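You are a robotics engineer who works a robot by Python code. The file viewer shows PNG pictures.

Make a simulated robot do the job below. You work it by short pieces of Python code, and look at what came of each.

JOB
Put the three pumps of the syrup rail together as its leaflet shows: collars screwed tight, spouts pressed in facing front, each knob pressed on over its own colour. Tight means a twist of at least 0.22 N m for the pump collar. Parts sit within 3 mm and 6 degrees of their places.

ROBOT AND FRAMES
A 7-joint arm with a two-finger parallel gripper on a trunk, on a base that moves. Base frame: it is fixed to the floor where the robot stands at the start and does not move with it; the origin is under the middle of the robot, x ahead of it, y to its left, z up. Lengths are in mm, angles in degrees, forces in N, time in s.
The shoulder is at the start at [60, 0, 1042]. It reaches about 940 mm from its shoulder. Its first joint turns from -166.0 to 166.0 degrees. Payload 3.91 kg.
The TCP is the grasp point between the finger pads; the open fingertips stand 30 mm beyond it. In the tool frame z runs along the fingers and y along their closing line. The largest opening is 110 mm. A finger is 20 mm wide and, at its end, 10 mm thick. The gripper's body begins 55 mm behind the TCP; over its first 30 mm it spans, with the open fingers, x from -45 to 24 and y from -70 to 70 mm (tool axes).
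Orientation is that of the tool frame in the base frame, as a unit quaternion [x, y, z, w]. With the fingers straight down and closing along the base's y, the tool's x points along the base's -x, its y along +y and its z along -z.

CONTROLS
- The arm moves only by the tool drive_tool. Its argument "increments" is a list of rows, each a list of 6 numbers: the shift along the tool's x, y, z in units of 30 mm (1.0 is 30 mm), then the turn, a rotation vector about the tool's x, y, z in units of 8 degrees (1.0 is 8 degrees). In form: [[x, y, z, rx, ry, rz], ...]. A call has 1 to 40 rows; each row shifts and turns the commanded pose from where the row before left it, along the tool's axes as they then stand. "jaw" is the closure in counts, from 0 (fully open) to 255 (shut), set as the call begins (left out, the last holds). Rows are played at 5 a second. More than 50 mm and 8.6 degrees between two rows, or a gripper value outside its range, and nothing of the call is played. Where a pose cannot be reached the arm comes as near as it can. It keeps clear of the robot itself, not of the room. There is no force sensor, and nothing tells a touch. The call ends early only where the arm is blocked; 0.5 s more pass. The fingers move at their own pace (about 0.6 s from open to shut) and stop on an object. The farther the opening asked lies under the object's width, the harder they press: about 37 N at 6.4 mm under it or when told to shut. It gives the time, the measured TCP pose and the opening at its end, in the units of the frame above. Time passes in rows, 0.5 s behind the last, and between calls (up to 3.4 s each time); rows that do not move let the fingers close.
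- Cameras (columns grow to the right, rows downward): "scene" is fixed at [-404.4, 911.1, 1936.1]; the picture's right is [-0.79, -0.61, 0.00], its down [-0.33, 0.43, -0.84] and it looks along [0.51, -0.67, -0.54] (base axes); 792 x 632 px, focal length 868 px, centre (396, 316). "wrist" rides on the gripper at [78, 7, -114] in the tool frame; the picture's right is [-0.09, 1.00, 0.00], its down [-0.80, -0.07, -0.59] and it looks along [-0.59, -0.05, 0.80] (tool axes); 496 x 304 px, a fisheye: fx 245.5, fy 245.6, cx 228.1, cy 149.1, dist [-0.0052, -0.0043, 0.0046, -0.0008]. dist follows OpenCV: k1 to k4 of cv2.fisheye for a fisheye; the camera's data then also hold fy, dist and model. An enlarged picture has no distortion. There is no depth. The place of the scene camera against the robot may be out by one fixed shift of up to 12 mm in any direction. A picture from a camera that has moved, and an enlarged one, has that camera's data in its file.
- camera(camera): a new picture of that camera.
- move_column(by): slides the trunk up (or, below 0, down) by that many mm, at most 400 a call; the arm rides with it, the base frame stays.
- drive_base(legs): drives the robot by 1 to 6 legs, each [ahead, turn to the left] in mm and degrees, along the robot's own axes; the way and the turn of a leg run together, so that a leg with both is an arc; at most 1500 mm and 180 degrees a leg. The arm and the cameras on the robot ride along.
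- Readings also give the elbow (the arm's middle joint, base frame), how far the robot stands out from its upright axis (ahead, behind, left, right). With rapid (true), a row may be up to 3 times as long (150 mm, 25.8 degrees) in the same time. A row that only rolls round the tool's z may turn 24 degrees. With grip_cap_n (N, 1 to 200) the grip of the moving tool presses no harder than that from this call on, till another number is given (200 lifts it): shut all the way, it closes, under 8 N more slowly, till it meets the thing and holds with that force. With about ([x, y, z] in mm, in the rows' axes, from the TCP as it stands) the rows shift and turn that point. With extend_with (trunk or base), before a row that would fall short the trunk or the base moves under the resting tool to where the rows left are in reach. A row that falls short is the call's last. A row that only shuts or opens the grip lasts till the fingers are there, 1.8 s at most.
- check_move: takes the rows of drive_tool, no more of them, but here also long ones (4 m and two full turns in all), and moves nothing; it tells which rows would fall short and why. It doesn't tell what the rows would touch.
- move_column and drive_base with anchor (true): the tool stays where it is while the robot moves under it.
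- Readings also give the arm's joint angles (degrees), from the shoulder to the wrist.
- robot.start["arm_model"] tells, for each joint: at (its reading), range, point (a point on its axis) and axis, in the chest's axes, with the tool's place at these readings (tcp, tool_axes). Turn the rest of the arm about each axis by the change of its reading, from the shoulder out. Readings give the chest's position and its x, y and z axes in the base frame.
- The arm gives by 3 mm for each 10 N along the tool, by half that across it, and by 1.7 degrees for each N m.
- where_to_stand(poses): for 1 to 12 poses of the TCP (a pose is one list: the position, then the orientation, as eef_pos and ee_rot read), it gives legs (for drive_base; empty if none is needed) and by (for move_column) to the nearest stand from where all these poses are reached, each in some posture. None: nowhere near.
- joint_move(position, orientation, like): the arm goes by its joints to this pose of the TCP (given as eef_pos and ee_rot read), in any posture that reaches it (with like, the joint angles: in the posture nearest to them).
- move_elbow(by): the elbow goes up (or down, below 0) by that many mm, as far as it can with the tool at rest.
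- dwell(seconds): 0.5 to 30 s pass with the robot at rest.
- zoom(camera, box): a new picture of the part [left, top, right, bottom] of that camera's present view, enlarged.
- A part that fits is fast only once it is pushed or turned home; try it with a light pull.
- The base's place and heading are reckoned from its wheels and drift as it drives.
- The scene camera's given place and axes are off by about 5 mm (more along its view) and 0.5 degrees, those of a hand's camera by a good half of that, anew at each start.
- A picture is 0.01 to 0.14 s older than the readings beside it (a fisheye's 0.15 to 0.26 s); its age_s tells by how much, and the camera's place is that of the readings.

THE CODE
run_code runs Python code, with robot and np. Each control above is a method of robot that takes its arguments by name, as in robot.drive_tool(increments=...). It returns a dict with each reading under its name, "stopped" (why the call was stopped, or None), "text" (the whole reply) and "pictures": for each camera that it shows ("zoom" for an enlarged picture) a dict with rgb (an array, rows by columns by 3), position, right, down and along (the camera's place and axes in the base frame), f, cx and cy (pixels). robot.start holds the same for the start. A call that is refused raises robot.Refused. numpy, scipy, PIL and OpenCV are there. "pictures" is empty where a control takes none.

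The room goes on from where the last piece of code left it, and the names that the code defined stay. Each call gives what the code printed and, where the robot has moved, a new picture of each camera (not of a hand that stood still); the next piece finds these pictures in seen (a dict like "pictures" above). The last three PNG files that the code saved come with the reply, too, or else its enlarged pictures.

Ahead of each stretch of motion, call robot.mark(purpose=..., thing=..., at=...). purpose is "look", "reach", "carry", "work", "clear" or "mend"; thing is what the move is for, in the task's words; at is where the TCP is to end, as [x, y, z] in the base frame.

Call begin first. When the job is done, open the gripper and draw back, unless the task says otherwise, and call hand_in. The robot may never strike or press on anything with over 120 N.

Request:
begin()

```text
The code runs in /workdir/runs/start0.
time: 0.0
eef_pos: [-11.3, -300.9, 1138.5]
ee_rot: [0.001, 1.0, 0.0, 0.0]
opening: 110.2
joint angles: [34.6, -21.8, -53.0, 119.9, -18.0, 74.5, -80.5]
elbow: [-53.9, 40.8, 1404.2]
trunk travel left (down, up): [-487.0, 123.0]
robot x, y, heading: [2.5, 2.2, 0.1]
stands out: [250.0, 250.0, 258.0, 371.0]
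chest position: [0.1, 1.5, 1042.0]
chest axes: [[1.0, 0.0, 0.0001], [0.0, 1.0, 0.0], [-0.0001, 0.0, 1.0]]
at 0 s; pictures: scene, wrist
```

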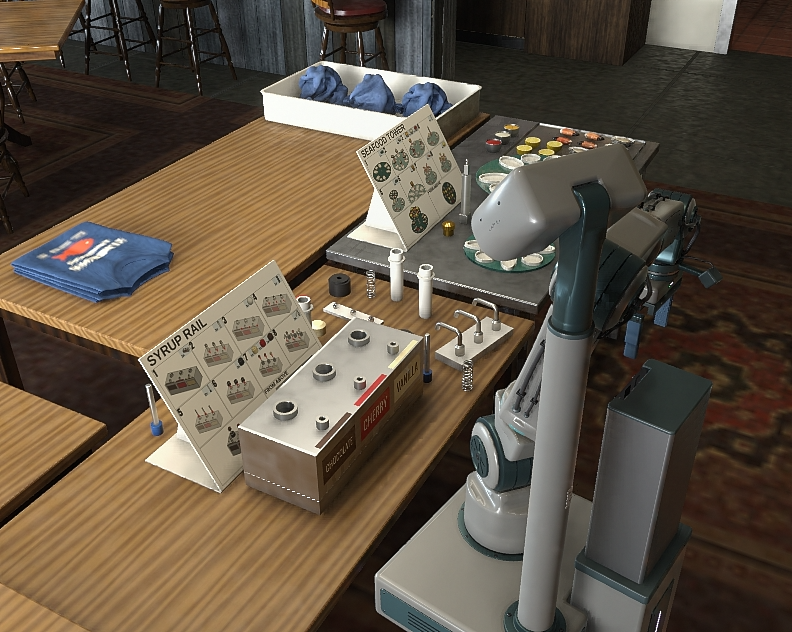

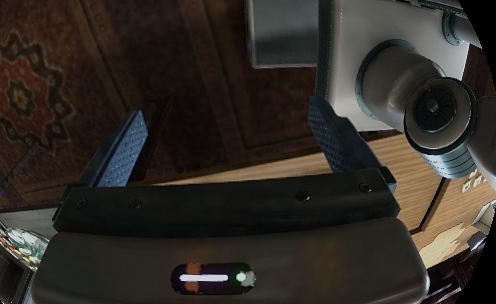

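```python
from PIL import Image
import json
print({k:v for k,v in robot.start.items() if k not in('pictures',)})
def z(cam,box,name):
    r=robot.zoom(camera=cam,box=box)
    p=r['pictures']['zoom']
    Image.fromarray(p['rgb']).save(name)
    return p
p1=z('scene',[130,250,330,500],'a.png')
p2=z('scene',[280,230,530,420],'b.png')
p3=z('scene',[220,300,450,520],'c.png')
print({k:v for k,v in p1.items() if k!='rgb'},p1['rgb'].shape)
print({k:v for k,v in robot.start['pictures']['scene'].items() if k!='rgb'})
print({k:v for k,v in robot.start['pictures']['wrist'].items() if k!='rgb'})
```

```text
{'stopped': None, 'text': 'time: 0.0\neef_pos: [-11.3, -300.9, 1138.5]\nee_rot: [0.001, 1.0, 0.0, 0.0]\nopening: 110.2\njoint angles: [34.6, -21.8, -53.0, 119.9, -18.0, 74.5, -80.5]\nelbow: [-53.9, 40.8, 1404.2]\ntrunk travel left (down, up): [-487.0, 123.0]\nrobot x, y, heading: [2.5, 2.2, 0.1]\nstands out: [250.0, 250.0, 258.0, 371.0]\nchest position: [0.1, 1.5, 1042.0]\nchest axes: [[1.0, 0.0, 0.0001], [0.0, 1.0, 0.0], [-0.0001, 0.0, 1.0]]', 'time': 0.0, 'eef_pos': [-11.3, -300.9, 1138.5], 'ee_rot': [0.001, 1.0, 0.0, 0.0], 'opening': 110.2, 'joint angles': [34.6, -21.8, -53.0, 119.9, -18.0, 74.5, -80.5], 'elbow': [-53.9, 40.8, 1404.2], 'trunk travel left (down, up)': [-487.0, 123.0], 'robot x, y, heading': [2.5, 2.2, 0.1], 'stands out': [250.0, 250.0, 258.0, 371.0], 'chest position': [0.1, 1.5, 1042.0], 'chest axes': [[1.0, 0.0, 0.0001], [0.0, 1.0, 0.0], [-0.0001, 0.0, 1.0]], 'arm_model': {'at': [34.56, -21.83, -53.03, 119.85, -17.96, 74.45, -80.53], 'range': [[-164.0, 164.0], [-84.0, 118.0], [-147.0, 147.0], [2.0, 147.0], [-164.0, 164.0], [-115.0, 115.0], [-172.0, 172.0]], 'point': [[60.0, 0.0, -159.9], [60.1, 0.0, 0.1], [25.1, 24.0, 105.9], [-56.1, 43.3, 361.3], [-48.3, -74.6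, 365.9], [-10.6, -300.7, 302.1], [-10.6, -300.7, 232.1]], 'axis': [[-0.0001, 0.0, -1.0], [0.5672, 0.8236, 0.0], [-0.3062, 0.2109, 0.9283], [0.9519, 0.0746, 0.2971], [0.1581, -0.9503, -0.2681], [0.9864, 0.1641, 0.0], [0.0, 0.0001, -1.0]], 'slides': [False, False, False, False, False, False, False], 'tcp': [-10.6, -300.7, 97.1], 'tool_axes': [[-1.0, 0.0003, 0.0], [0.0003, 1.0, 0.0001], [0.0, 0.0001, -1.0]]}}
{'position': array([-404.4,  911.1, 1936.1]), 'right': array([-0.7922, -0.6102,  0.    ]), 'down': array([-0.3313,  0.4301, -0.8398]), 'along': array([ 0.5124, -0.6653, -0.5429]), 'f': 2194.8, 'cx': 815.6, 'cy': 166.8, 'age_s': 0.039} (632, 792, 3)
{'position': array([-404.4,  911.1, 1936.1]), 'right': array([-0.7922, -0.6102,  0.    ]), 'down': array([-0.3313,  0.4301, -0.8398]), 'along': array([ 0.5124, -0.6653, -0.5429]), 'f': 868.2, 'cx': 396.0, 'cy': 316.0, 'age_s': 0.039}
{'position': array([ -90.1, -294.2, 1253.5]), 'right': array([0.0897, 0.996 , 0.0014]), 'down': array([ 0.8005, -0.0729,  0.5949]), 'along': array([ 0.5926, -0.0523, -0.8038]), 'f': 245.5, 'cx': 228.1, 'cy': 149.1, 'fy': 245.6, 'dist': array([-0.0052, -0.0043,  0.0046, -0.0008]), 'model': 'fisheye', 'age_s': 0.216}
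at 0 s; pictures: a.png, b.png, c.png
```

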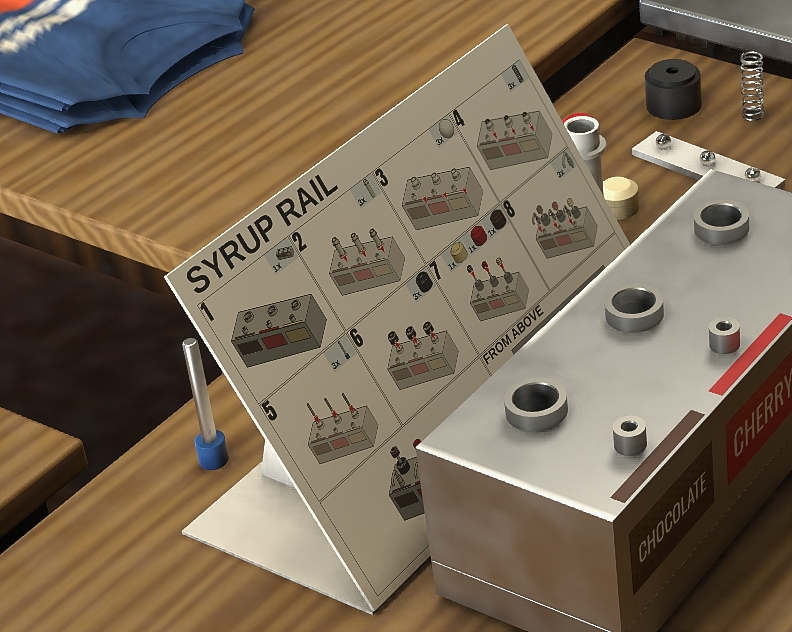

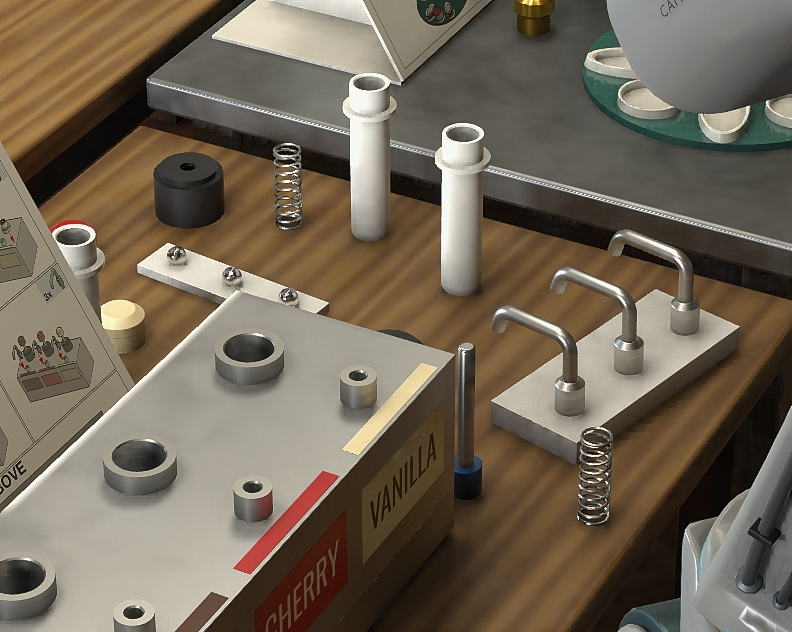

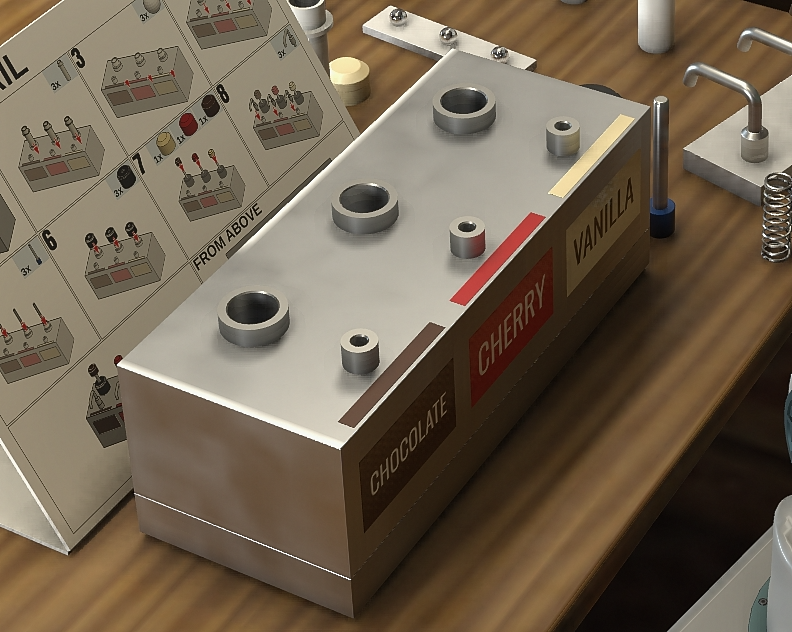

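```python
p1=z('scene',[140,325,250,425],'a.png')
p2=z('scene',[215,265,325,375],'b.png')
p3=z('scene',[175,370,295,490],'c.png')
```

```text
at 0 s; pictures: a.png, b.png, c.png
```

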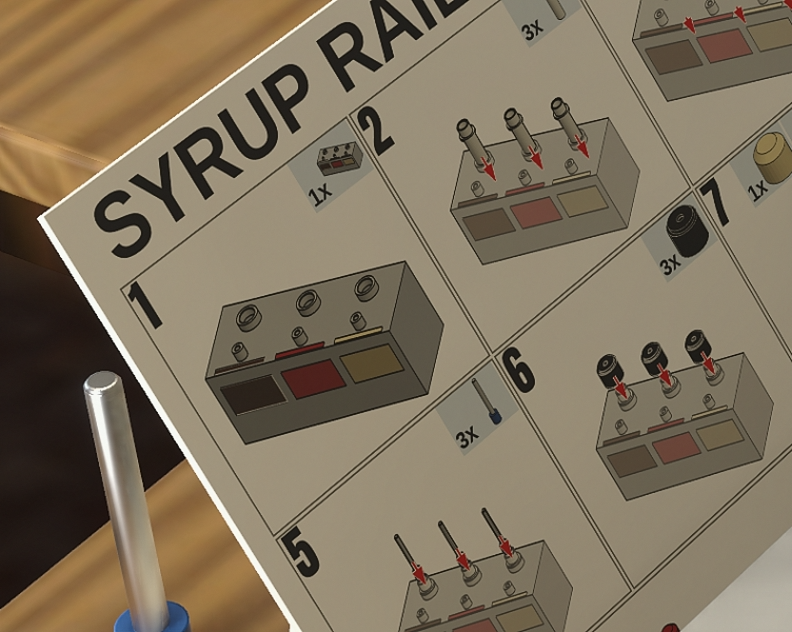

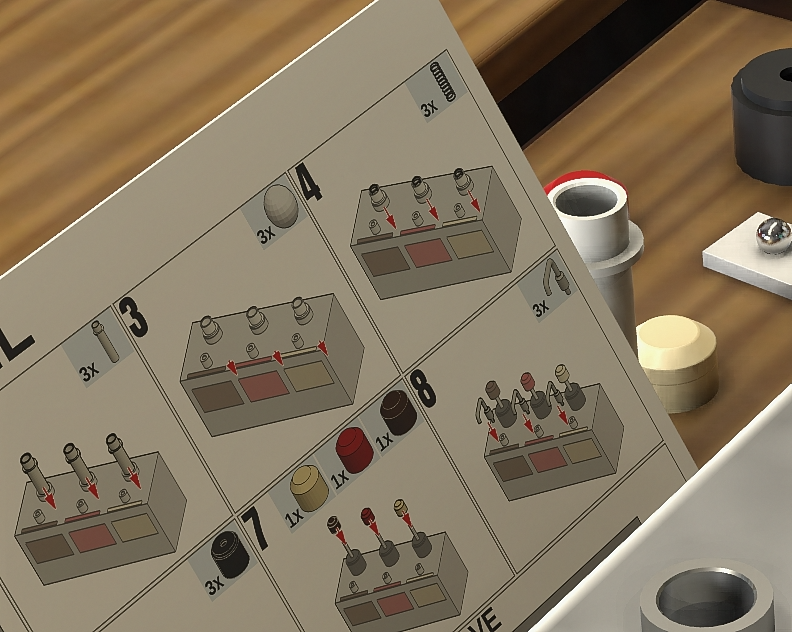

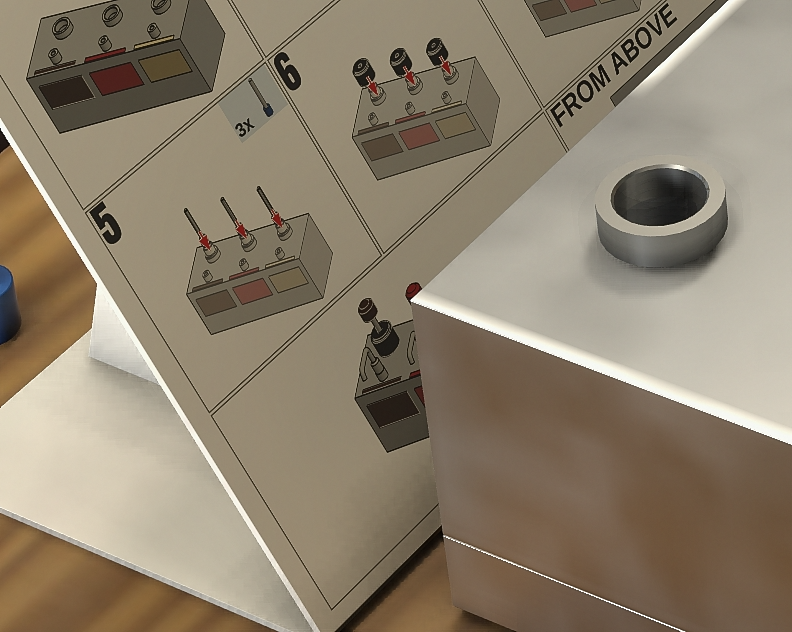

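```python
import cv2
from scipy.spatial.transform import Rotation as Rot
np.set_printoptions(precision=2,suppress=True,linewidth=150)
def ray(p,u,v):
    if p.get('model')=='fisheye':
        K=np.array([[p['f'],0,p['cx']],[0,p['fy'],p['cy']],[0,0,1.]])
        xd=(u-p['cx'])/p['f']; yd=(v-p['cy'])/p['fy']; td=np.hypot(xd,yd); th=td; k=p['dist']
        for _ in range(20): th=td/(1+k[0]*th**2+k[1]*th**4+k[2]*th**6+k[3]*th**8)
        s=np.sin(th)/max(td,1e-9); c=np.array([xd*s,yd*s,np.cos(th)])
    else: c=np.array([(u-p['cx'])/p['f'],(v-p['cy'])/p['f'],1.])
    d=c[0]*np.array(p['right'])+c[1]*np.array(p['down'])+c[2]*np.array(p['along'])
    return np.array(p['position'],float),d/np.linalg.norm(d)
def onz(p,u,v,zz):
    o,d=ray(p,u,v); return o+d*(zz-o[2])/d[2]
def proj(p,X):
    d=np.array(X,float)-p['position']; c=np.array([d@p['right'],d@p['down'],d@p['along']])
    if p.get('model')=='fisheye':
        r=np.hypot(c[0],c[1]); th=np.arctan2(r,c[2]); k=p['dist']
        td=th*(1+k[0]*th**2+k[1]*th**4+k[2]*th**6+k[3]*th**8)
        return np.array([p['cx']+p['f']*td*c[0]/r,p['cy']+p['fy']*td*c[1]/r])
    return np.array([p['cx']+p['f']*c[0]/c[2],p['cy']+p['f']*c[1]/c[2]])
def tri(obs):
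    A=np.zeros((3,3));b=np.zeros(3);rs=[]
    for p,u,v in obs:
        o,d=ray(p,u,v);M=np.eye(3)-np.outer(d,d);A+=M;b+=M@o;rs.append((o,M))
    X=np.linalg.solve(A,b);return X,[float(np.linalg.norm(M@(X-o))) for o,M in rs]
S0=robot.start['pictures']['scene'];W0=robot.start['pictures']['wrist']
for zz in (700,750,800,850,900):
    print(zz,[onz(S0,u,v,zz)[:2] for u,v in [(320,513),(423,400),(157,432),(467,388),(396,298),(339,292),(221,492),(146,461),(530,322),(325,264),(320,625)]])
pw=z('wrist',[330,140,496,272],'a.png')
pw2=z('wrist',[0,170,130,300],'b.png')
p3=z('scene',[280,240,412,345],'c.png')
```

```text
700 [array([449.33,  44.36]), array([ 498.11, -361.66]), array([890.4 ,  81.15]), array([ 443.43, -460.18]), array([ 817.07, -674.85]), array([ 959.87, -604.34]), array([644.12, 122.24]), array([835.37, 155.21]), array([ 469.31, -793.13]), array([1093.74, -697.78]), array([276.7 , 237.38])]
750 [array([414.8 ,  79.42]), array([ 461.6 , -310.18]), array([838.02, 114.72]), array([ 409.14, -404.71]), array([ 767.66, -610.7 ]), array([ 904.68, -543.04]), array([601.7 , 154.15]), array([785.22, 185.78]), array([ 433.97, -724.2 ]), array([1033.14, -632.7 ]), array([249.15, 264.63])]
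800 [array([380.27, 114.48]), array([ 425.1 , -258.69]), array([785.65, 148.29]), array([ 374.84, -349.24]), array([ 718.25, -546.55]), array([ 849.5 , -481.75]), array([559.29, 186.06]), array([735.07, 216.36]), array([ 398.63, -655.26]), array([ 972.54, -567.62]), array([221.6 , 291.88])]
850 [array([345.73, 149.54]), array([ 388.59, -207.21]), array([733.27, 181.86]), array([ 340.55, -293.78]), array([ 668.84, -482.4 ]), array([ 794.31, -420.45]), array([516.88, 217.97]), array([684.92, 246.94]), array([ 363.29, -586.32]), array([ 911.94, -502.55]), array([194.05, 319.13])]
900 [array([311.2, 184.6]), array([ 352.08, -155.73]), array([680.9 , 215.43]), array([ 306.25, -238.31]), array([ 619.44, -418.25]), array([ 739.13, -359.15]), array([474.47, 249.88]), array([634.78, 277.51]), array([ 327.95, -517.39]), array([ 851.34, -437.47]), array([166.5 , 346.39])]
at 0 s; pictures: a.png, b.png, c.png
```

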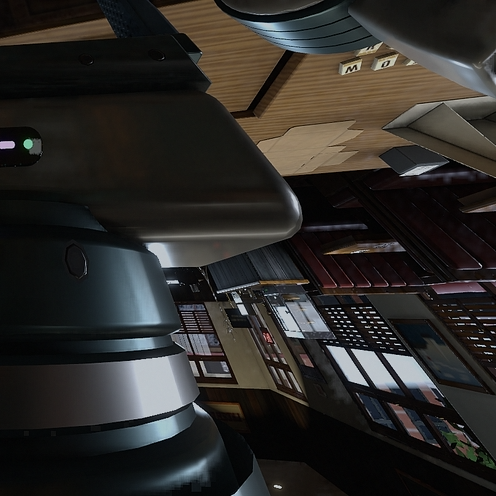

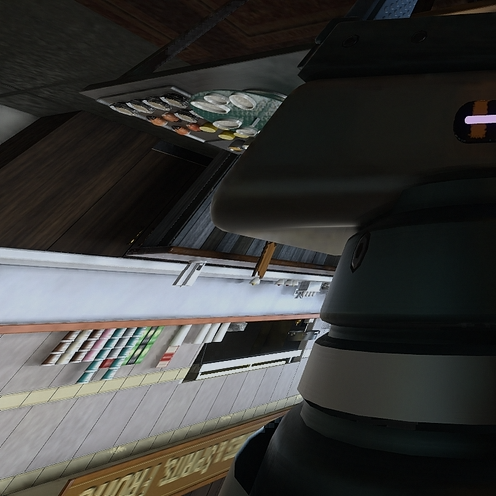

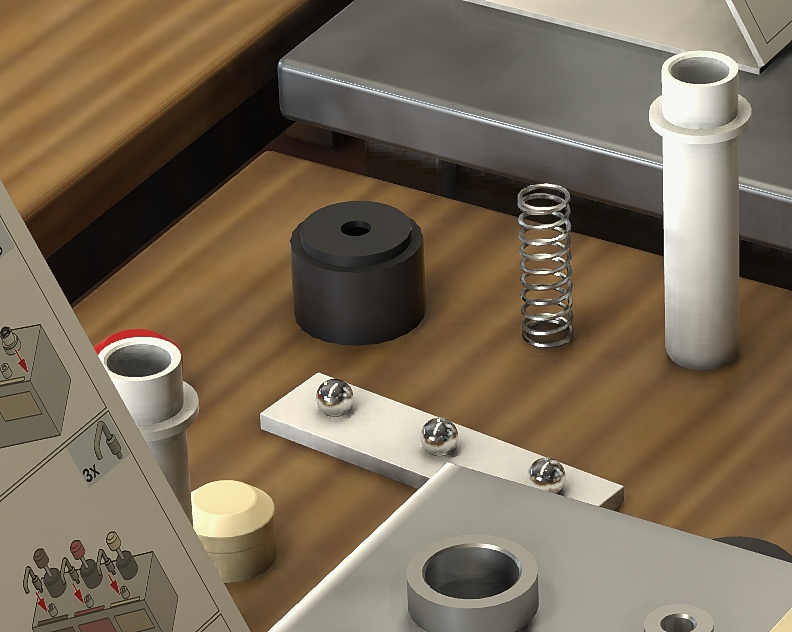

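```python
pa=z('wrist',[140,120,400,200],'a.png')
pb=z('scene',[290,300,560,632],'b.png')
Image.fromarray(W0['rgb']).resize((1488,912),Image.LANCZOS).save('c.png')
print({k:v for k,v in pa.items() if k!='rgb'})
```

```text
{'position': array([ -90.1, -294.2, 1253.5]), 'right': array([0.09, 1.  , 0.  ]), 'down': array([ 0.8 , -0.07,  0.59]), 'along': array([ 0.59, -0.05, -0.8 ]), 'f': 398.6, 'cx': 151.7, 'cy': 225.7, 'age_s': 0.216}
at 0 s; pictures: a.png, b.png, c.png
```

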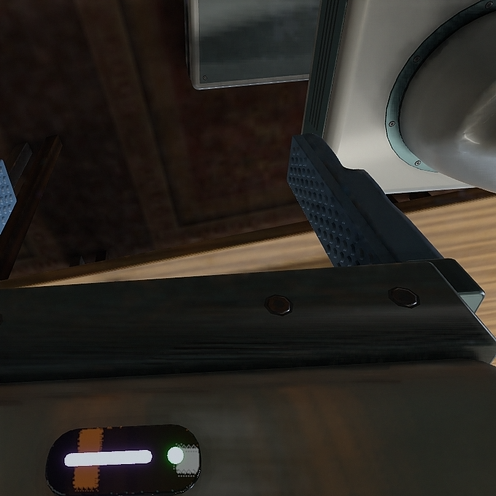

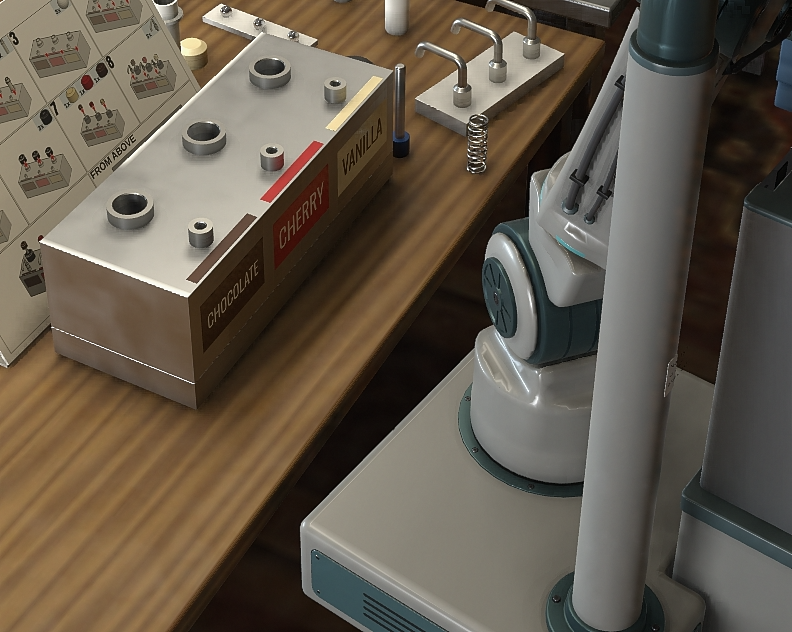

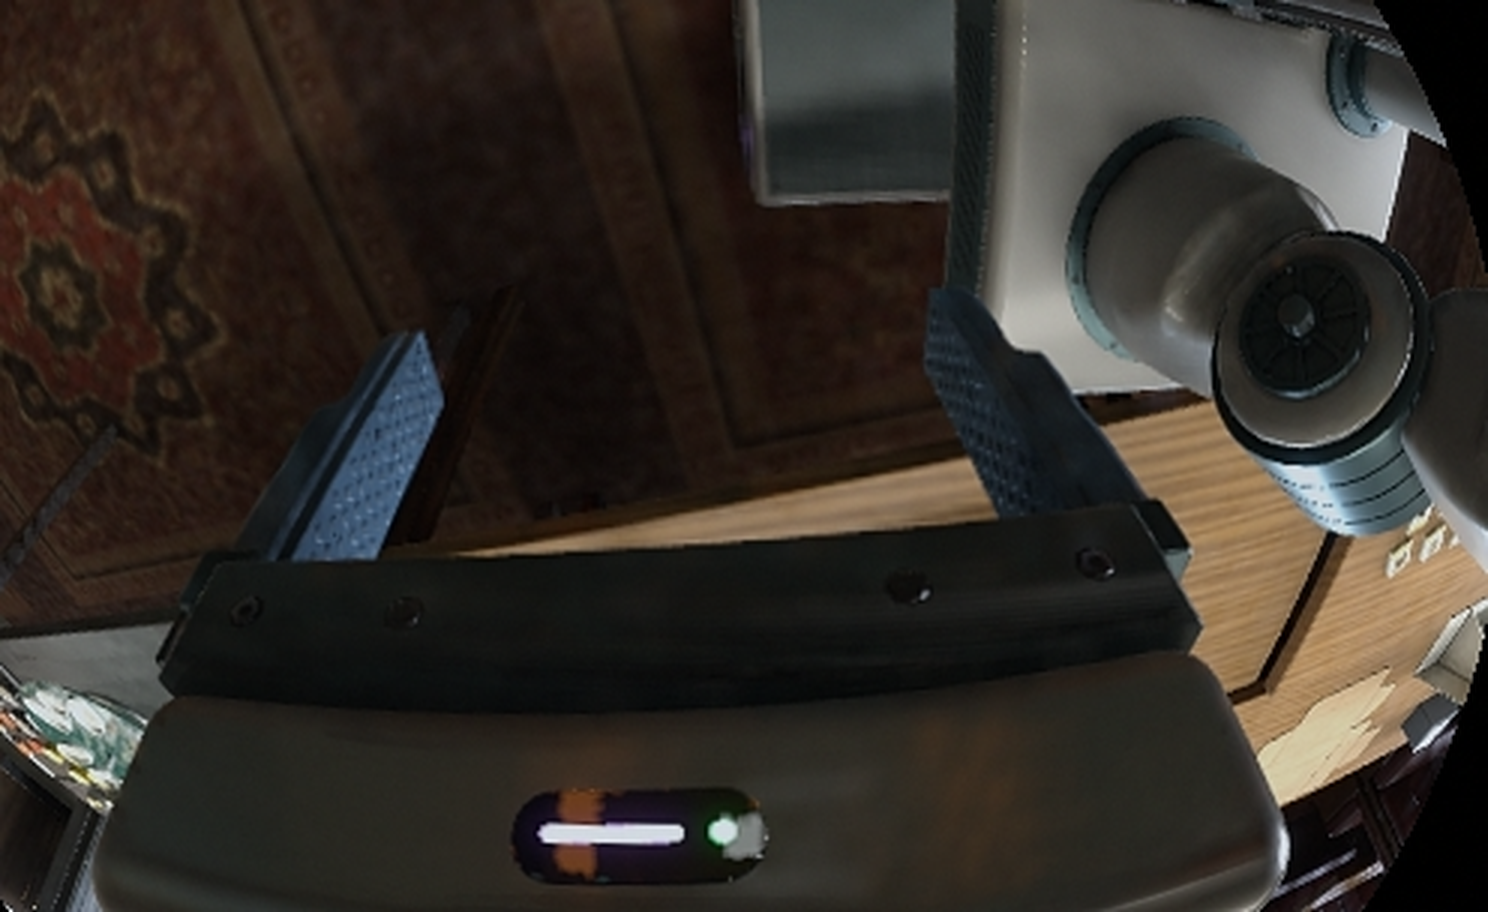

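```python
for zz in (700,750,800,850,900):
    print(zz,[onz(pb,u,v,zz)[:2] for u,v in [(160,630),(380,340),(600,42)]],[onz(pa,u,v,zz)[:2] for u,v in [(40,285),(315,235),(410,212),(490,197)]])
```

```text
700 [array([294.05, 265.68]), array([ 357.5, -146.8]), array([ 464.77, -796.39])] [array([ 440.87, -558.89]), array([364.3 , -45.94]), array([328.86, 106.22]), array([309.97, 228.42])]
750 [array([265.79, 291.79]), array([ 326.68, -104.01]), array([ 429.61, -727.32])] [array([ 392.9 , -534.98]), array([323.26, -68.37]), array([291.02,  70.05]), array([273.83, 181.21])]
800 [array([237.54, 317.89]), array([295.87, -61.21]), array([ 394.45, -658.25])] [array([ 344.94, -511.07]), array([282.21, -90.79]), array([253.17,  33.88]), array([237.69, 134.  ])]
850 [array([209.29, 344.  ]), array([265.05, -18.42]), array([ 359.29, -589.19])] [array([ 296.97, -487.16]), array([ 241.16, -113.22]), array([215.32,  -2.29]), array([201.55,  86.79])]
900 [array([181.04, 370.11]), array([234.23,  24.37]), array([ 324.14, -520.12])] [array([ 249.01, -463.25]), array([ 200.11, -135.65]), array([177.48, -38.47]), array([165.41,  39.58])]
at 0 s; pictures: none, as the robot has not moved
```

```python
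def vert(p,base,u,v):
    o,d=ray(p,u,v); s=((np.array(base[:2])-o[:2])@d[:2])/(d[:2]@d[:2]); return (o+s*d)
pc=z('scene',[220,300,450,520],'c.png'); pb2=z('scene',[280,230,530,420],'b.png'); pl=z('scene',[130,250,330,500],'a.png')
T=750
c0=onz(pc,353,617,T); top=vert(c0,0,0) if False else vert(pc,c0,342,447); print('rail corner',c0,top)
H=top[2]
for nm,uv in dict(FL=(342,447),BL=(119,364),BR=(454,48),FR=(650,104)).items(): print(nm,onz(pc,*uv,H))
for uv in [(253,309),(364,198),(464,101)]: print('sock',onz(pc,*uv,H+14))
for uv in [(359,341),(467,227),(562,125)]: print('ssock',onz(pc,*uv,H+18))
for nm,b,t in [('barA',(370,229),(370,83)),('barB',(461,283),(463,133)),('spr',(289,222),(287,150)),('spr2',(593,516),(596,436)),('col',(189,208),(188,167)),('plu',(467,490),(466,347)),('knobV',(123,340),(122,312))]:
    B=onz(pb2,*b,T); print(nm,B,vert(pb2,B,*t))
B=onz(pl,213,460,T);print('pluL',B,vert(pl,B,190,342))
for uv in [(373,611),(183,532)]: print('leaf',onz(pl,*uv,T))
print('base corner',[onz(W0,762/3,202/3,zz) for zz in (200,300,400)])
print('arm base',vert(S0,[60,0],503,535))
for zz in (650,680,700): print('plat',zz,onz(S0,377,576,zz),onz(W0,950/3,100/3,zz),onz(W0,1130/3,390/3,zz))
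pw=z('wrist',[100,30,420,200],'w.png'); Image.fromarray((255*(pw['rgb']/255.)**0.45).astype('uint8')).resize((992,992)).save('w.png')
```

```text
rail corner [411.74  82.71 750.  ] [411.62  82.59 896.12]
FL [411.62  82.59 896.12]
BL [577.68 111.36 896.12]
BR [ 646.65 -306.25  896.12]
FR [ 482.54 -336.25  896.12]
sock [535.59  30.31 910.12]
sock [ 559.3  -105.06  910.12]
sock [ 580.87 -239.45  910.12]
ssock [455.88  15.98 914.12]
ssock [ 478.13 -118.91  914.12]
ssock [ 501.52 -254.3   914.12]
barA [ 767.44 -613.78  750.  ] [ 767.5  -613.74  886.24]
barB [ 660.11 -593.08  750.  ] [ 660.92 -592.5   887.23]
spr [ 827.06 -581.73  750.  ] [ 827.5  -581.38  818.5 ]
spr2 [ 408.57 -404.57  750.  ] [ 409.43 -404.04  819.4 ]
col [ 906.94 -548.31  750.  ] [ 906.52 -548.68  789.45]
plu [ 496.56 -374.99  750.  ] [ 499.1  -373.2   873.06]
knobV [ 818.98 -368.2   750.  ] [ 818.63 -368.53  775.84]
pluL [837.03 113.88 750.  ] [837.06 113.93 872.24]
leaf [602.4  153.71 750.  ]
leaf [786.86 185.06 750.  ]
base corner [array([ 248.13, -207.99,  200.  ]), array([ 216.02, -216.17,  300.  ]), array([ 183.92, -224.36,  400.  ])]
arm base [ 70.24   5.37 854.49]
plat 650 [292.6   64.15 650.  ] [ 17.05 -81.11 650.  ] [321.24 161.92 650.  ]
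plat 680 [276.34  83.9  680.  ] [ 11.72 -91.71 680.  ] [300.79 139.24 680.  ]
plat 700 [265.5   97.07 700.  ] [  8.17 -98.77 700.  ] [287.16 124.13 700.  ]
at 0 s; pictures: b.png, a.png, w.png
```

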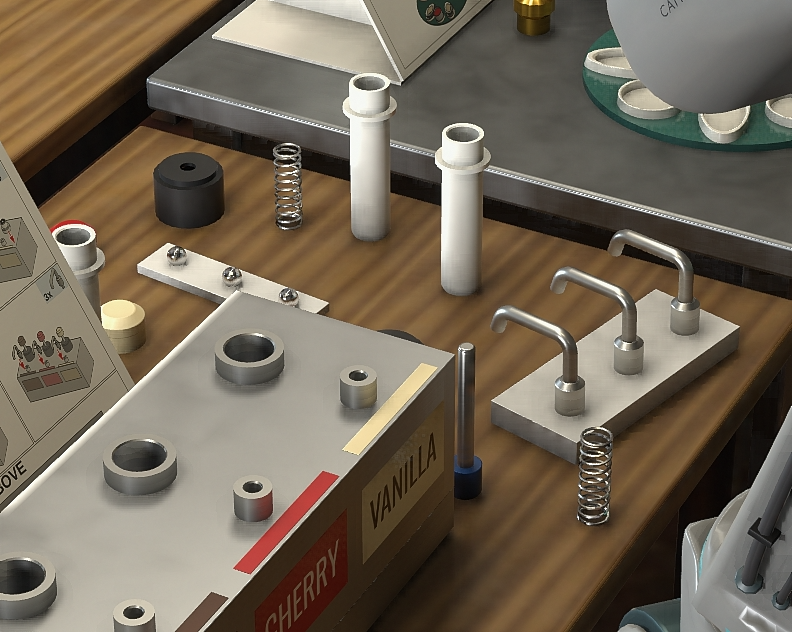

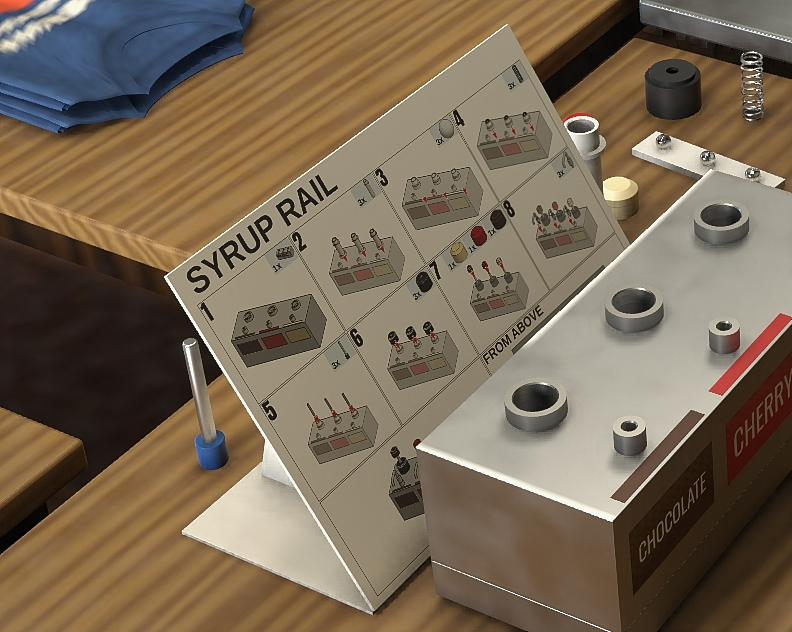

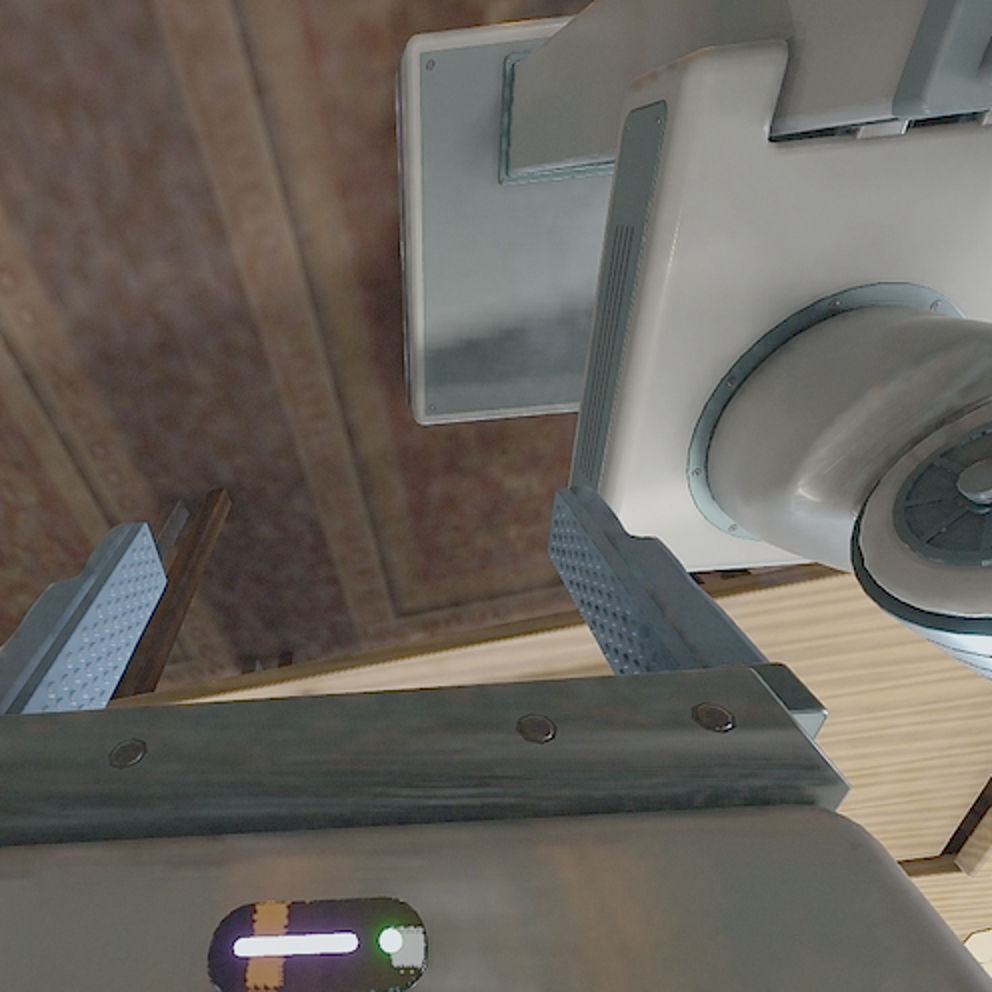

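```python
from scipy.optimize import least_squares
AM=robot.start['arm_model']
def fk(q):
    R=np.eye(3);t=np.zeros(3);pts=[]
    for i in range(7):
        a=np.array(AM['axis'][i]);a=a/np.linalg.norm(a);p=np.array(AM['point'][i])
        pts.append(R@p+t)
        Ri=Rot.from_rotvec(a*np.radians(q[i]-AM['at'][i])).as_matrix()
        t=t+R@(p-Ri@p);R=R@Ri
    return R@np.array(AM['tcp'])+t,R@np.array(AM['tool_axes']).T,pts
for q4 in (2,10,15,20,30,45,60,120,140,147):
    q=list(AM['at']);q[3]=q4;print(q4,np.linalg.norm(fk(q)[2][5]-np.array([60,0,0])))
ang=np.radians(9.5);N=np.array([np.cos(ang),np.sin(ang),0]);Tt=np.array([-np.sin(ang),np.cos(ang),0])
def nt(p): return np.array([p[0]*N[0]+p[1]*N[1],p[0]*Tt[0]+p[1]*Tt[1]]+list(p[2:3]))
def xy(n,t,zz): return n*N+t*Tt+np.array([0,0,zz])
L0=onz(pl,373,611,T);o,d=ray(pl,165,275);s=((L0-o)@Tt)/(d@Tt);LT=o+s*d;print('leaflet',nt(L0),nt(LT),nt(onz(pl,508,24,LT[2])))
print('barC',nt(onz(pb2,74,236,886)))
for uv in [(177,255),(232,276),(289,297)]: print('ball',nt(onz(pb2,*uv,766)))
print('col2',nt(onz(pb2,398,345,790)))
for uv in [(569,408),(628,367),(684,327)]: print('spout',nt(onz(pb2,*uv,768)))
for nm,p in dict(s0=[535.6,30.3],s2=[580.9,-239.5],barA=[767,-614],barB=[660,-593],spr=[827,-582],spr2=[409,-405],col=[907,-548],plu=[497,-375],kn=[819,-368],pluL=[837,114],e1=[265.8,291.8],e2=[429.6,-727]).items(): print(nm,nt(p))
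ring=[(459,412),(468,452),(500,481),(540,495),(575,495),(470,385)]
f=lambda x:[np.linalg.norm(onz(pb,u,v,x[0])[:2]-[62,2])-x[1] for u,v in ring]
r=least_squares(f,[800,90]);print(r.x,r.fun)
zp=r.x[0]
print([onz(pb,u,v,zp) for u,v in [(305,520),(470,355),(460,620)]],[onz(pw,u/2,v/2,zp) for u,v in [(700,571),(780,567),(620,400),(660,200)]])
print('leg',nt(onz(pw,218/2,492/2,0)),nt(onz(pw,180/2,505/2,0)))
```

```text
2 731.2668306744541
10 733.8729891127051
15 733.6893381238982
20 732.1113976621482
30 724.787385631946
45 703.5059363108571
60 670.2111880296393
120 431.2772186341126
140 321.9673886940027
147 281.3059223954659
leaflet [619.51  52.18 750.  ] [ 770.51   52.18 1012.17] [ 765.46 -370.38 1012.17]
barC [ 736.49 -427.9   886.  ]
ball [ 760.7  -601.68  766.  ]
ball [ 706.21 -595.56  766.  ]
ball [ 651.62 -590.31  766.  ]
col2 [ 529.5  -539.64  790.  ]
spout [ 395.81 -554.55  768.  ]
spout [ 378.92 -623.61  768.  ]
spout [ 362.76 -693.42  768.  ]
s0 [533.26 -58.52]
s2 [ 533.4  -332.09]
barA [ 655.14 -732.17]
barB [ 553.08 -693.8 ]
spr [ 719.6  -710.51]
spr2 [ 336.55 -466.95]
col [ 804.11 -690.18]
plu [ 428.29 -451.89]
kn [ 747.03 -498.13]
pluL [844.34 -25.71]
e1 [310.32 243.93]
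e2 [ 303.72 -787.93]
[889.1   84.29] [-0.08  1.89  1.65  0.13 -2.94 -0.66]
[array([166.21, 217.15, 889.1 ]), array([165.73, -18.69, 889.1 ]), array([ 14.54, 220.23, 889.1 ])] [array([159.6 , -54.33, 889.1 ]), array([161.44,   5.1 , 889.1 ]), array([  25.43, -138.56,  889.1 ]), array([ -75.71, -136.67,  889.1 ])]
leg [ 320.63 -735.75    0.  ] [ 328.61 -837.78    0.  ]
at 0 s; pictures: none, as the robot has not moved
```

```python
def sim(legs,x=2.5,y=2.2,h=0.1):
    for a,t in legs:
        t=np.radians(t);hr=np.radians(h)
        if abs(t)<1e-6: x+=a*np.cos(hr);y+=a*np.sin(hr)
        else: x+=a/t*(np.sin(hr+t)-np.sin(hr));y+=-a/t*(np.cos(hr+t)-np.cos(hr))
        h+=np.degrees(t)
    return x,y,h
tg=xy(138,-330,0)
def legs_(v): return [[0,v[0]],[v[1],0],[150*np.radians(9.4-v[0]),9.4-v[0]]]
r=least_squares(lambda v:np.array(sim(legs_(v))[:2])-tg[:2],[-75,200]);legs=[[float(a),float(b)] for a,b in legs_(r.x)];print(legs,sim(legs))
robot.mark(purpose='reach',thing='pump barrel',at=[float(v) for v in xy(736,-428,900)])
r=robot.drive_base(legs=legs);print(r['text'])
```

```text
[[0.0, -85.43166782171568], [169.72604802976937, 0.0], [248.26872579697465, 94.83166782171568]] (np.float64(190.5731229461616), np.float64(-302.6976788985128), np.float64(9.5))
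time: 9.1
eef_pos: [236.7, -599.3, 1138.7]
ee_rot: [-0.086, 0.996, 0.001, 0.0]
opening: 110.2
joint angles: [34.6, -21.9, -53.0, 119.8, -18.0, 74.6, -80.5]
elbow: [133.5, -266.5, 1404.7]
trunk travel left (down, up): [-487.0, 123.0]
robot x, y, heading: [197.3, -301.0, 10.2]
stands out: [255.0, 254.0, 258.0, 371.0]
chest position: [196.4, -300.1, 1040.5]
chest axes: [[0.9853, 0.1711, 0.0001], [-0.1711, 0.9853, -0.0001], [-0.0001, 0.0001, 1.0]]
cut short: leg 3
at 9 s; pictures: scene, wrist
```

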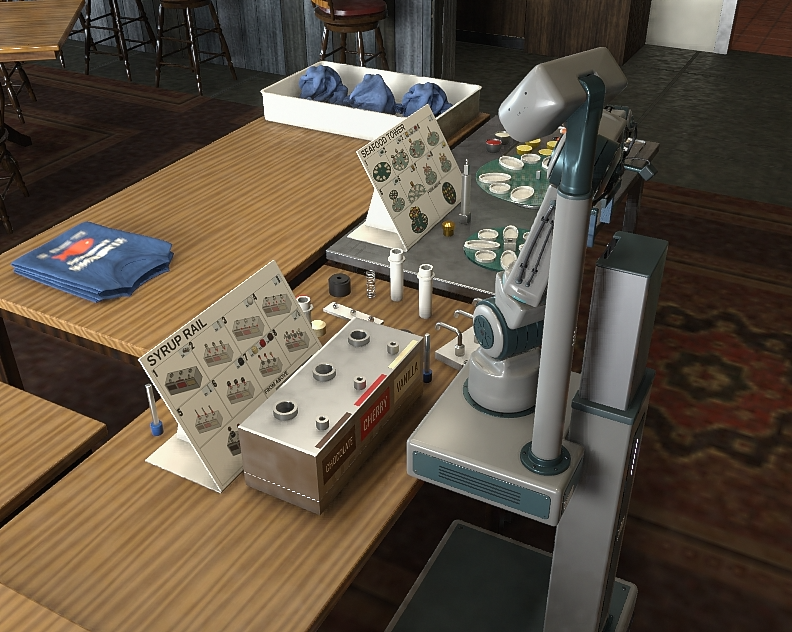

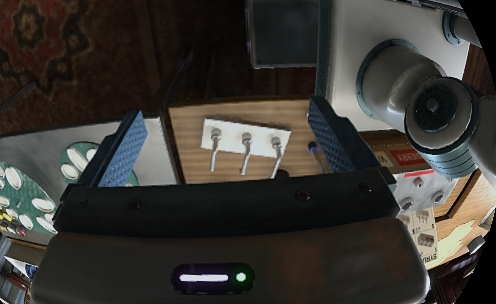

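```python
print(r['stopped'],[k for k in r])
S1=seen['scene'];W1=seen['wrist']
d=np.abs(S1['rgb'].astype(int)-S0['rgb'].astype(int)).max(2)
Image.fromarray(np.clip(d*4,0,255).astype('uint8')).save('a.png')
pw1=z('wrist',[160,60,360,200],'w.png');Image.fromarray(pw1['rgb']).resize((992,992),Image.LANCZOS).save('b.png')
ps=z('scene',[380,300,600,560],'c.png')
```

```text
None ['stopped', 'text', 'time', 'eef_pos', 'ee_rot', 'opening', 'joint angles', 'elbow', 'trunk travel left (down, up)', 'robot x, y, heading', 'stands out', 'chest position', 'chest axes', 'cut short', 'pictures']
at 9 s; pictures: w.png, b.png, c.png
```

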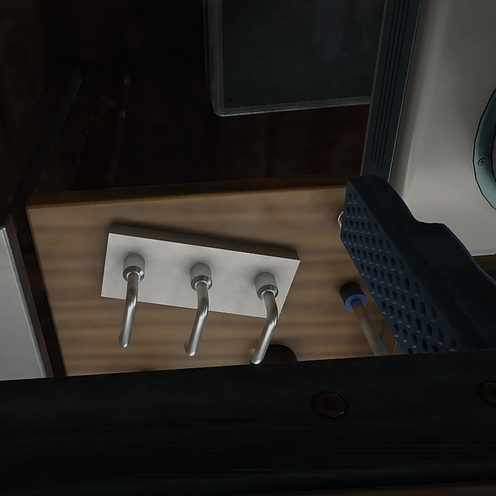

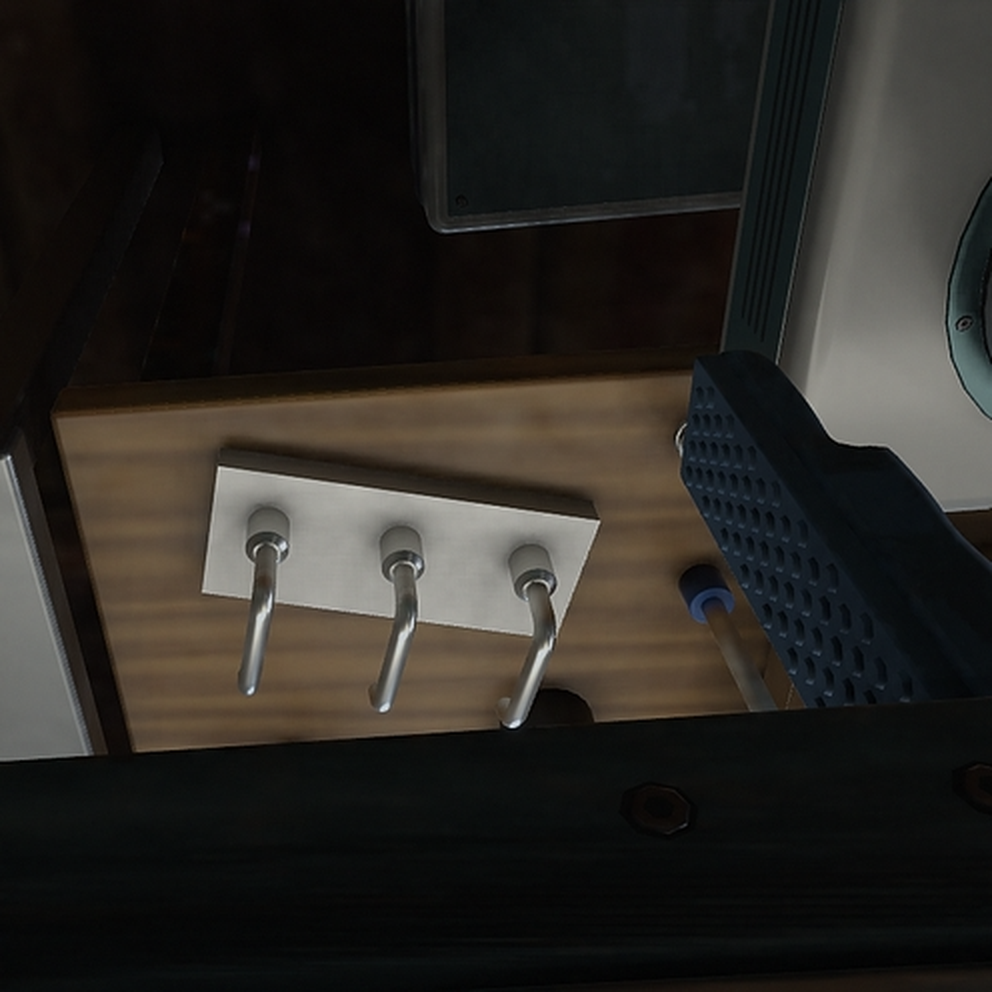

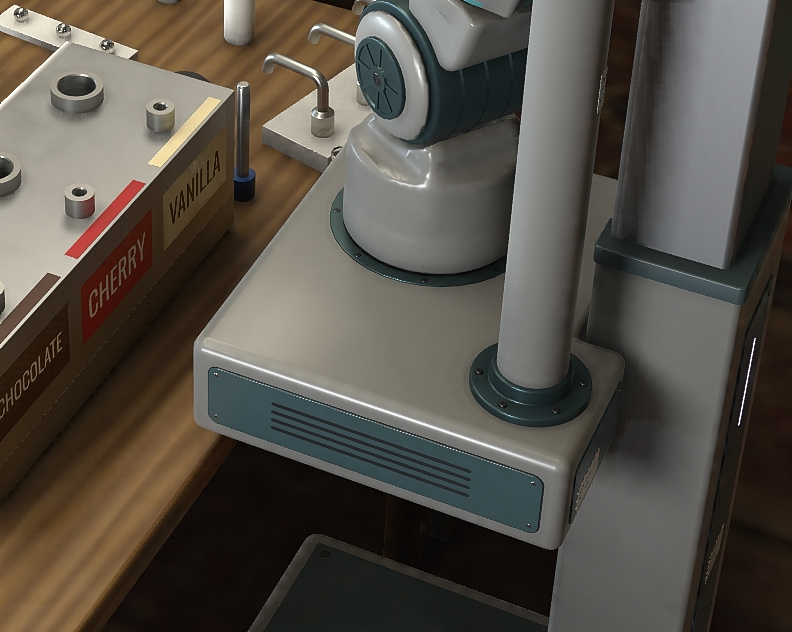

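```python
from scipy.spatial.transform import Slerp
print(proj(ps,[409,-404,819]))
R0=np.diag([-1.,1,-1])
def RY(psi,tilt=0.,roll=0.):
    # psi: azimuth (from table normal) the camera looks to; tilt: fingers swing toward tool -x; roll about tool x
    return Rot.from_euler('z',9.5+psi,degrees=True)*Rot.from_matrix(R0)*Rot.from_euler('y',-tilt,degrees=True)*Rot.from_euler('x',roll,degrees=True)
ST={'r':r,'p':np.array(r['eef_pos']),'R':Rot.from_quat(r['ee_rot'])}
LOG=[]
def J(w): return int(round(np.clip(255*(1-w/110.),0,255)))
def plan(wps,v=45.,w=8.,blend=40.,ease=True,p0=None,Rs=None,acc=18.):
    P=[ST['p'] if p0 is None else p0];Q=[ST['R'] if Rs is None else Rs];V=[]
    for wp in wps:
        P.append(np.array(wp[0],float));Q.append(wp[1] if wp[1] is not None else Q[-1]);V.append(wp[2] if len(wp)>2 else v)
    # dense polyline with rounded corners
    n=len(P);segs=[]
    Ls=[max(np.linalg.norm(P[i+1]-P[i]),np.degrees((Q[i].inv()*Q[i+1]).magnitude())*3,1e-3) for i in range(n-1)]
    cum=np.r_[0,np.cumsum(Ls)];sl=Slerp(cum,Rot.concatenate(Q));PA=np.array(P)
    def lin(s): return np.array([np.interp(s,cum,PA[:,k]) for k in range(3)]).T
    ss=np.linspace(0,cum[-1],max(int(cum[-1]*2),40));pp=lin(ss)
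    for i in range(1,n-1):
        b=min(blend,Ls[i-1]/2,Ls[i]/2)
        if b<=0: continue
        m=(ss>cum[i]-b)&(ss<cum[i]+b);u=((ss[m]-cum[i]+b)/(2*b))[:,None]
        pp[m]=(1-u)**2*lin(cum[i]-b)+2*u*(1-u)*P[i]+u**2*lin(cum[i]+b)
    qq=sl(ss);dl=np.linalg.norm(np.diff(pp,axis=0),axis=1);da=np.degrees((qq[:-1].inv()*qq[1:]).magnitude())
    vv=np.array(V)[np.clip(np.searchsorted(cum,ss[1:])-1,0,n-2)]
    ds=np.diff(ss);sp=ds/np.maximum(np.maximum(dl/vv,da/w),1e-9)
    if ease:
        sp[0]=min(sp[0],acc*.5);sp[-1]=min(sp[-1],acc*.3)
        for i in range(1,len(sp)): sp[i]=min(sp[i],np.sqrt(sp[i-1]**2+2*acc*ds[i]))
        for i in range(len(sp)-2,-1,-1): sp[i]=min(sp[i],np.sqrt(sp[i+1]**2+2*acc*ds[i]))
    tt=np.r_[0,np.cumsum(ds/sp)];k=max(1,int(np.ceil(tt[-1]-1e-6)));ts=np.linspace(0,tt[-1],k+1)
    s2=np.clip(np.interp(ts,tt,ss),0,cum[-1]);p2=np.array([np.interp(ts,tt,pp[:,j]) for j in range(3)]).T;q2=sl(s2)
    rows=[list(map(float,np.r_[q2[i].inv().apply(p2[i+1]-p2[i])/30,np.degrees((q2[i].inv()*q2[i+1]).as_rotvec())/8])) for i in range(k)]
    return rows,p2,q2
def rep(r,tag=''):
    e=np.array(r['eef_pos'])-ST['p'];a=np.degrees((Rot.from_quat(r['ee_rot'])*ST['R'].inv()).as_rotvec())
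    print(tag,'t',r['time'],'cmd',nt(ST['p']),'err',nt(e),'rot',nt(a),'open',r['opening'],'q',r['joint angles'],'ch',r['chest position'][2],'STOP '+str(r['stopped']) if r['stopped'] else '',{k:r[k] for k in r if k not in KEYS} or '')
KEYS=set(r.keys())-{'cut short'}
def play(rows,p,R,jaw=None,tag='',**kw):
    for i in range(0,len(rows),40):
        a=dict(increments=rows[i:i+40],**kw)
        if jaw is not None: a['jaw']=int(jaw)
        r=robot.drive_tool(**a);ST['r']=r
        if r['stopped'] or any(k not in KEYS for k in r): break
    ST['p']=np.array(p);ST['R']=R;LOG.append((ST['p'].copy(),R,{k:v for k,v in r.items() if k not in('pictures','text')}));rep(r,tag)
    if r['stopped'] or np.linalg.norm(np.array(r['eef_pos'])-ST['p'])>15: print(r['text']);raise RuntimeError('short')
    return r
def go(wps,jaw=None,tag='',kw={},**a):
    rows,p2,q2=plan(wps,**a);return play(rows,p2[-1],q2[len(q2)-1],jaw,tag,**kw)
def chk(wps,**a):
    rows,p2,q2=plan(wps,**a);c=robot.check_move(increments=rows[:40]);print(len(rows),c['text'])
def mark(pu,th,at): robot.mark(purpose=pu,thing=th,at=[float(v) for v in at])
chk([(xy(770,-440,1110),RY(90))])
```

```text
[343.27 153.46]
17 every row is in reach
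at 9 s; pictures: scene, wrist
```

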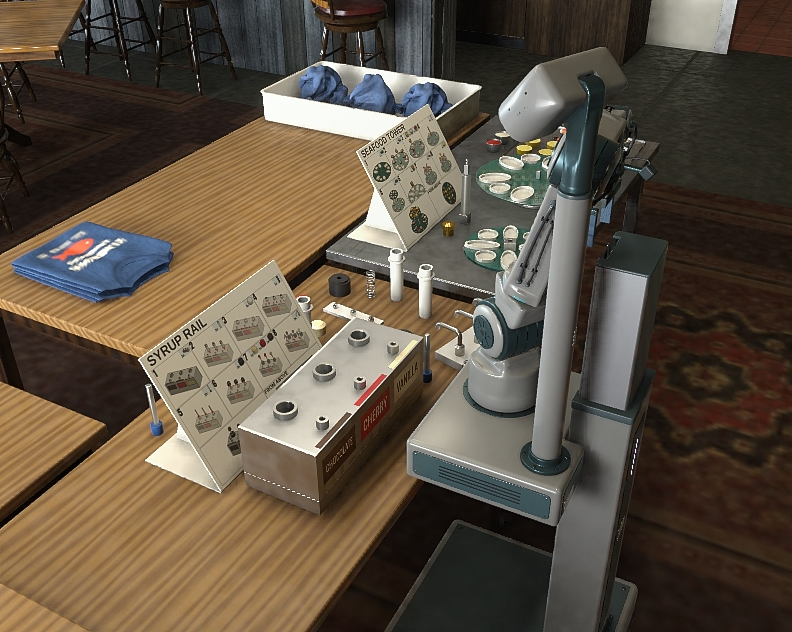

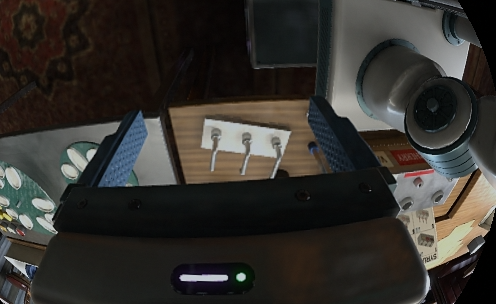

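```python
fa=z('wrist',[90,95,170,175],'x.png');fb=z('wrist',[290,80,370,160],'x.png')
FING0=(fa,fb,dict(r))
mark('reach','pump barrel',xy(736,-428,900))
r=go([(xy(770,-440,1110),RY(90))])
def zw(box,name,sc=2,gam=0.7):
    p=robot.zoom(camera='wrist',box=[float(b) for b in box])['pictures']['zoom'];p=dict(p)
    im=Image.fromarray((255*(p['rgb']/255.)**gam).astype('uint8'));im=im.resize((im.width*sc,im.height*sc),Image.LANCZOS);im.save(name)
    for k in('f',): p[k]=p[k]*sc
    p['cx']=(p['cx']+.5)*sc-.5;p['cy']=(p['cy']+.5)*sc-.5;p['rgb0']=p['rgb'];p['rgb']=np.array(im);p['cmd']=(ST['p'].copy(),ST['R']);p['rd']=ST['r']
    return p
A1=zw([120,0,340,200],'a.png');A2=zw([260,0,460,200],'b.png');A3=z('scene',[230,100,480,350],'c.png')
```

```text
t 13.0 cmd [ 770. -440. 1110.] err [ 0.82 -1.38  0.5 ] rot [-0.15  0.17  0.07] open 110.2 q [4.7, 31.2, -11.2, 70.6, 5.6, 78.8, -105.1] ch 1040.5  {"joints allow a turn about the tool's z of": [310.0, -80.0]}
at 13 s; pictures: scene, wrist, a.png, b.png, c.png
```

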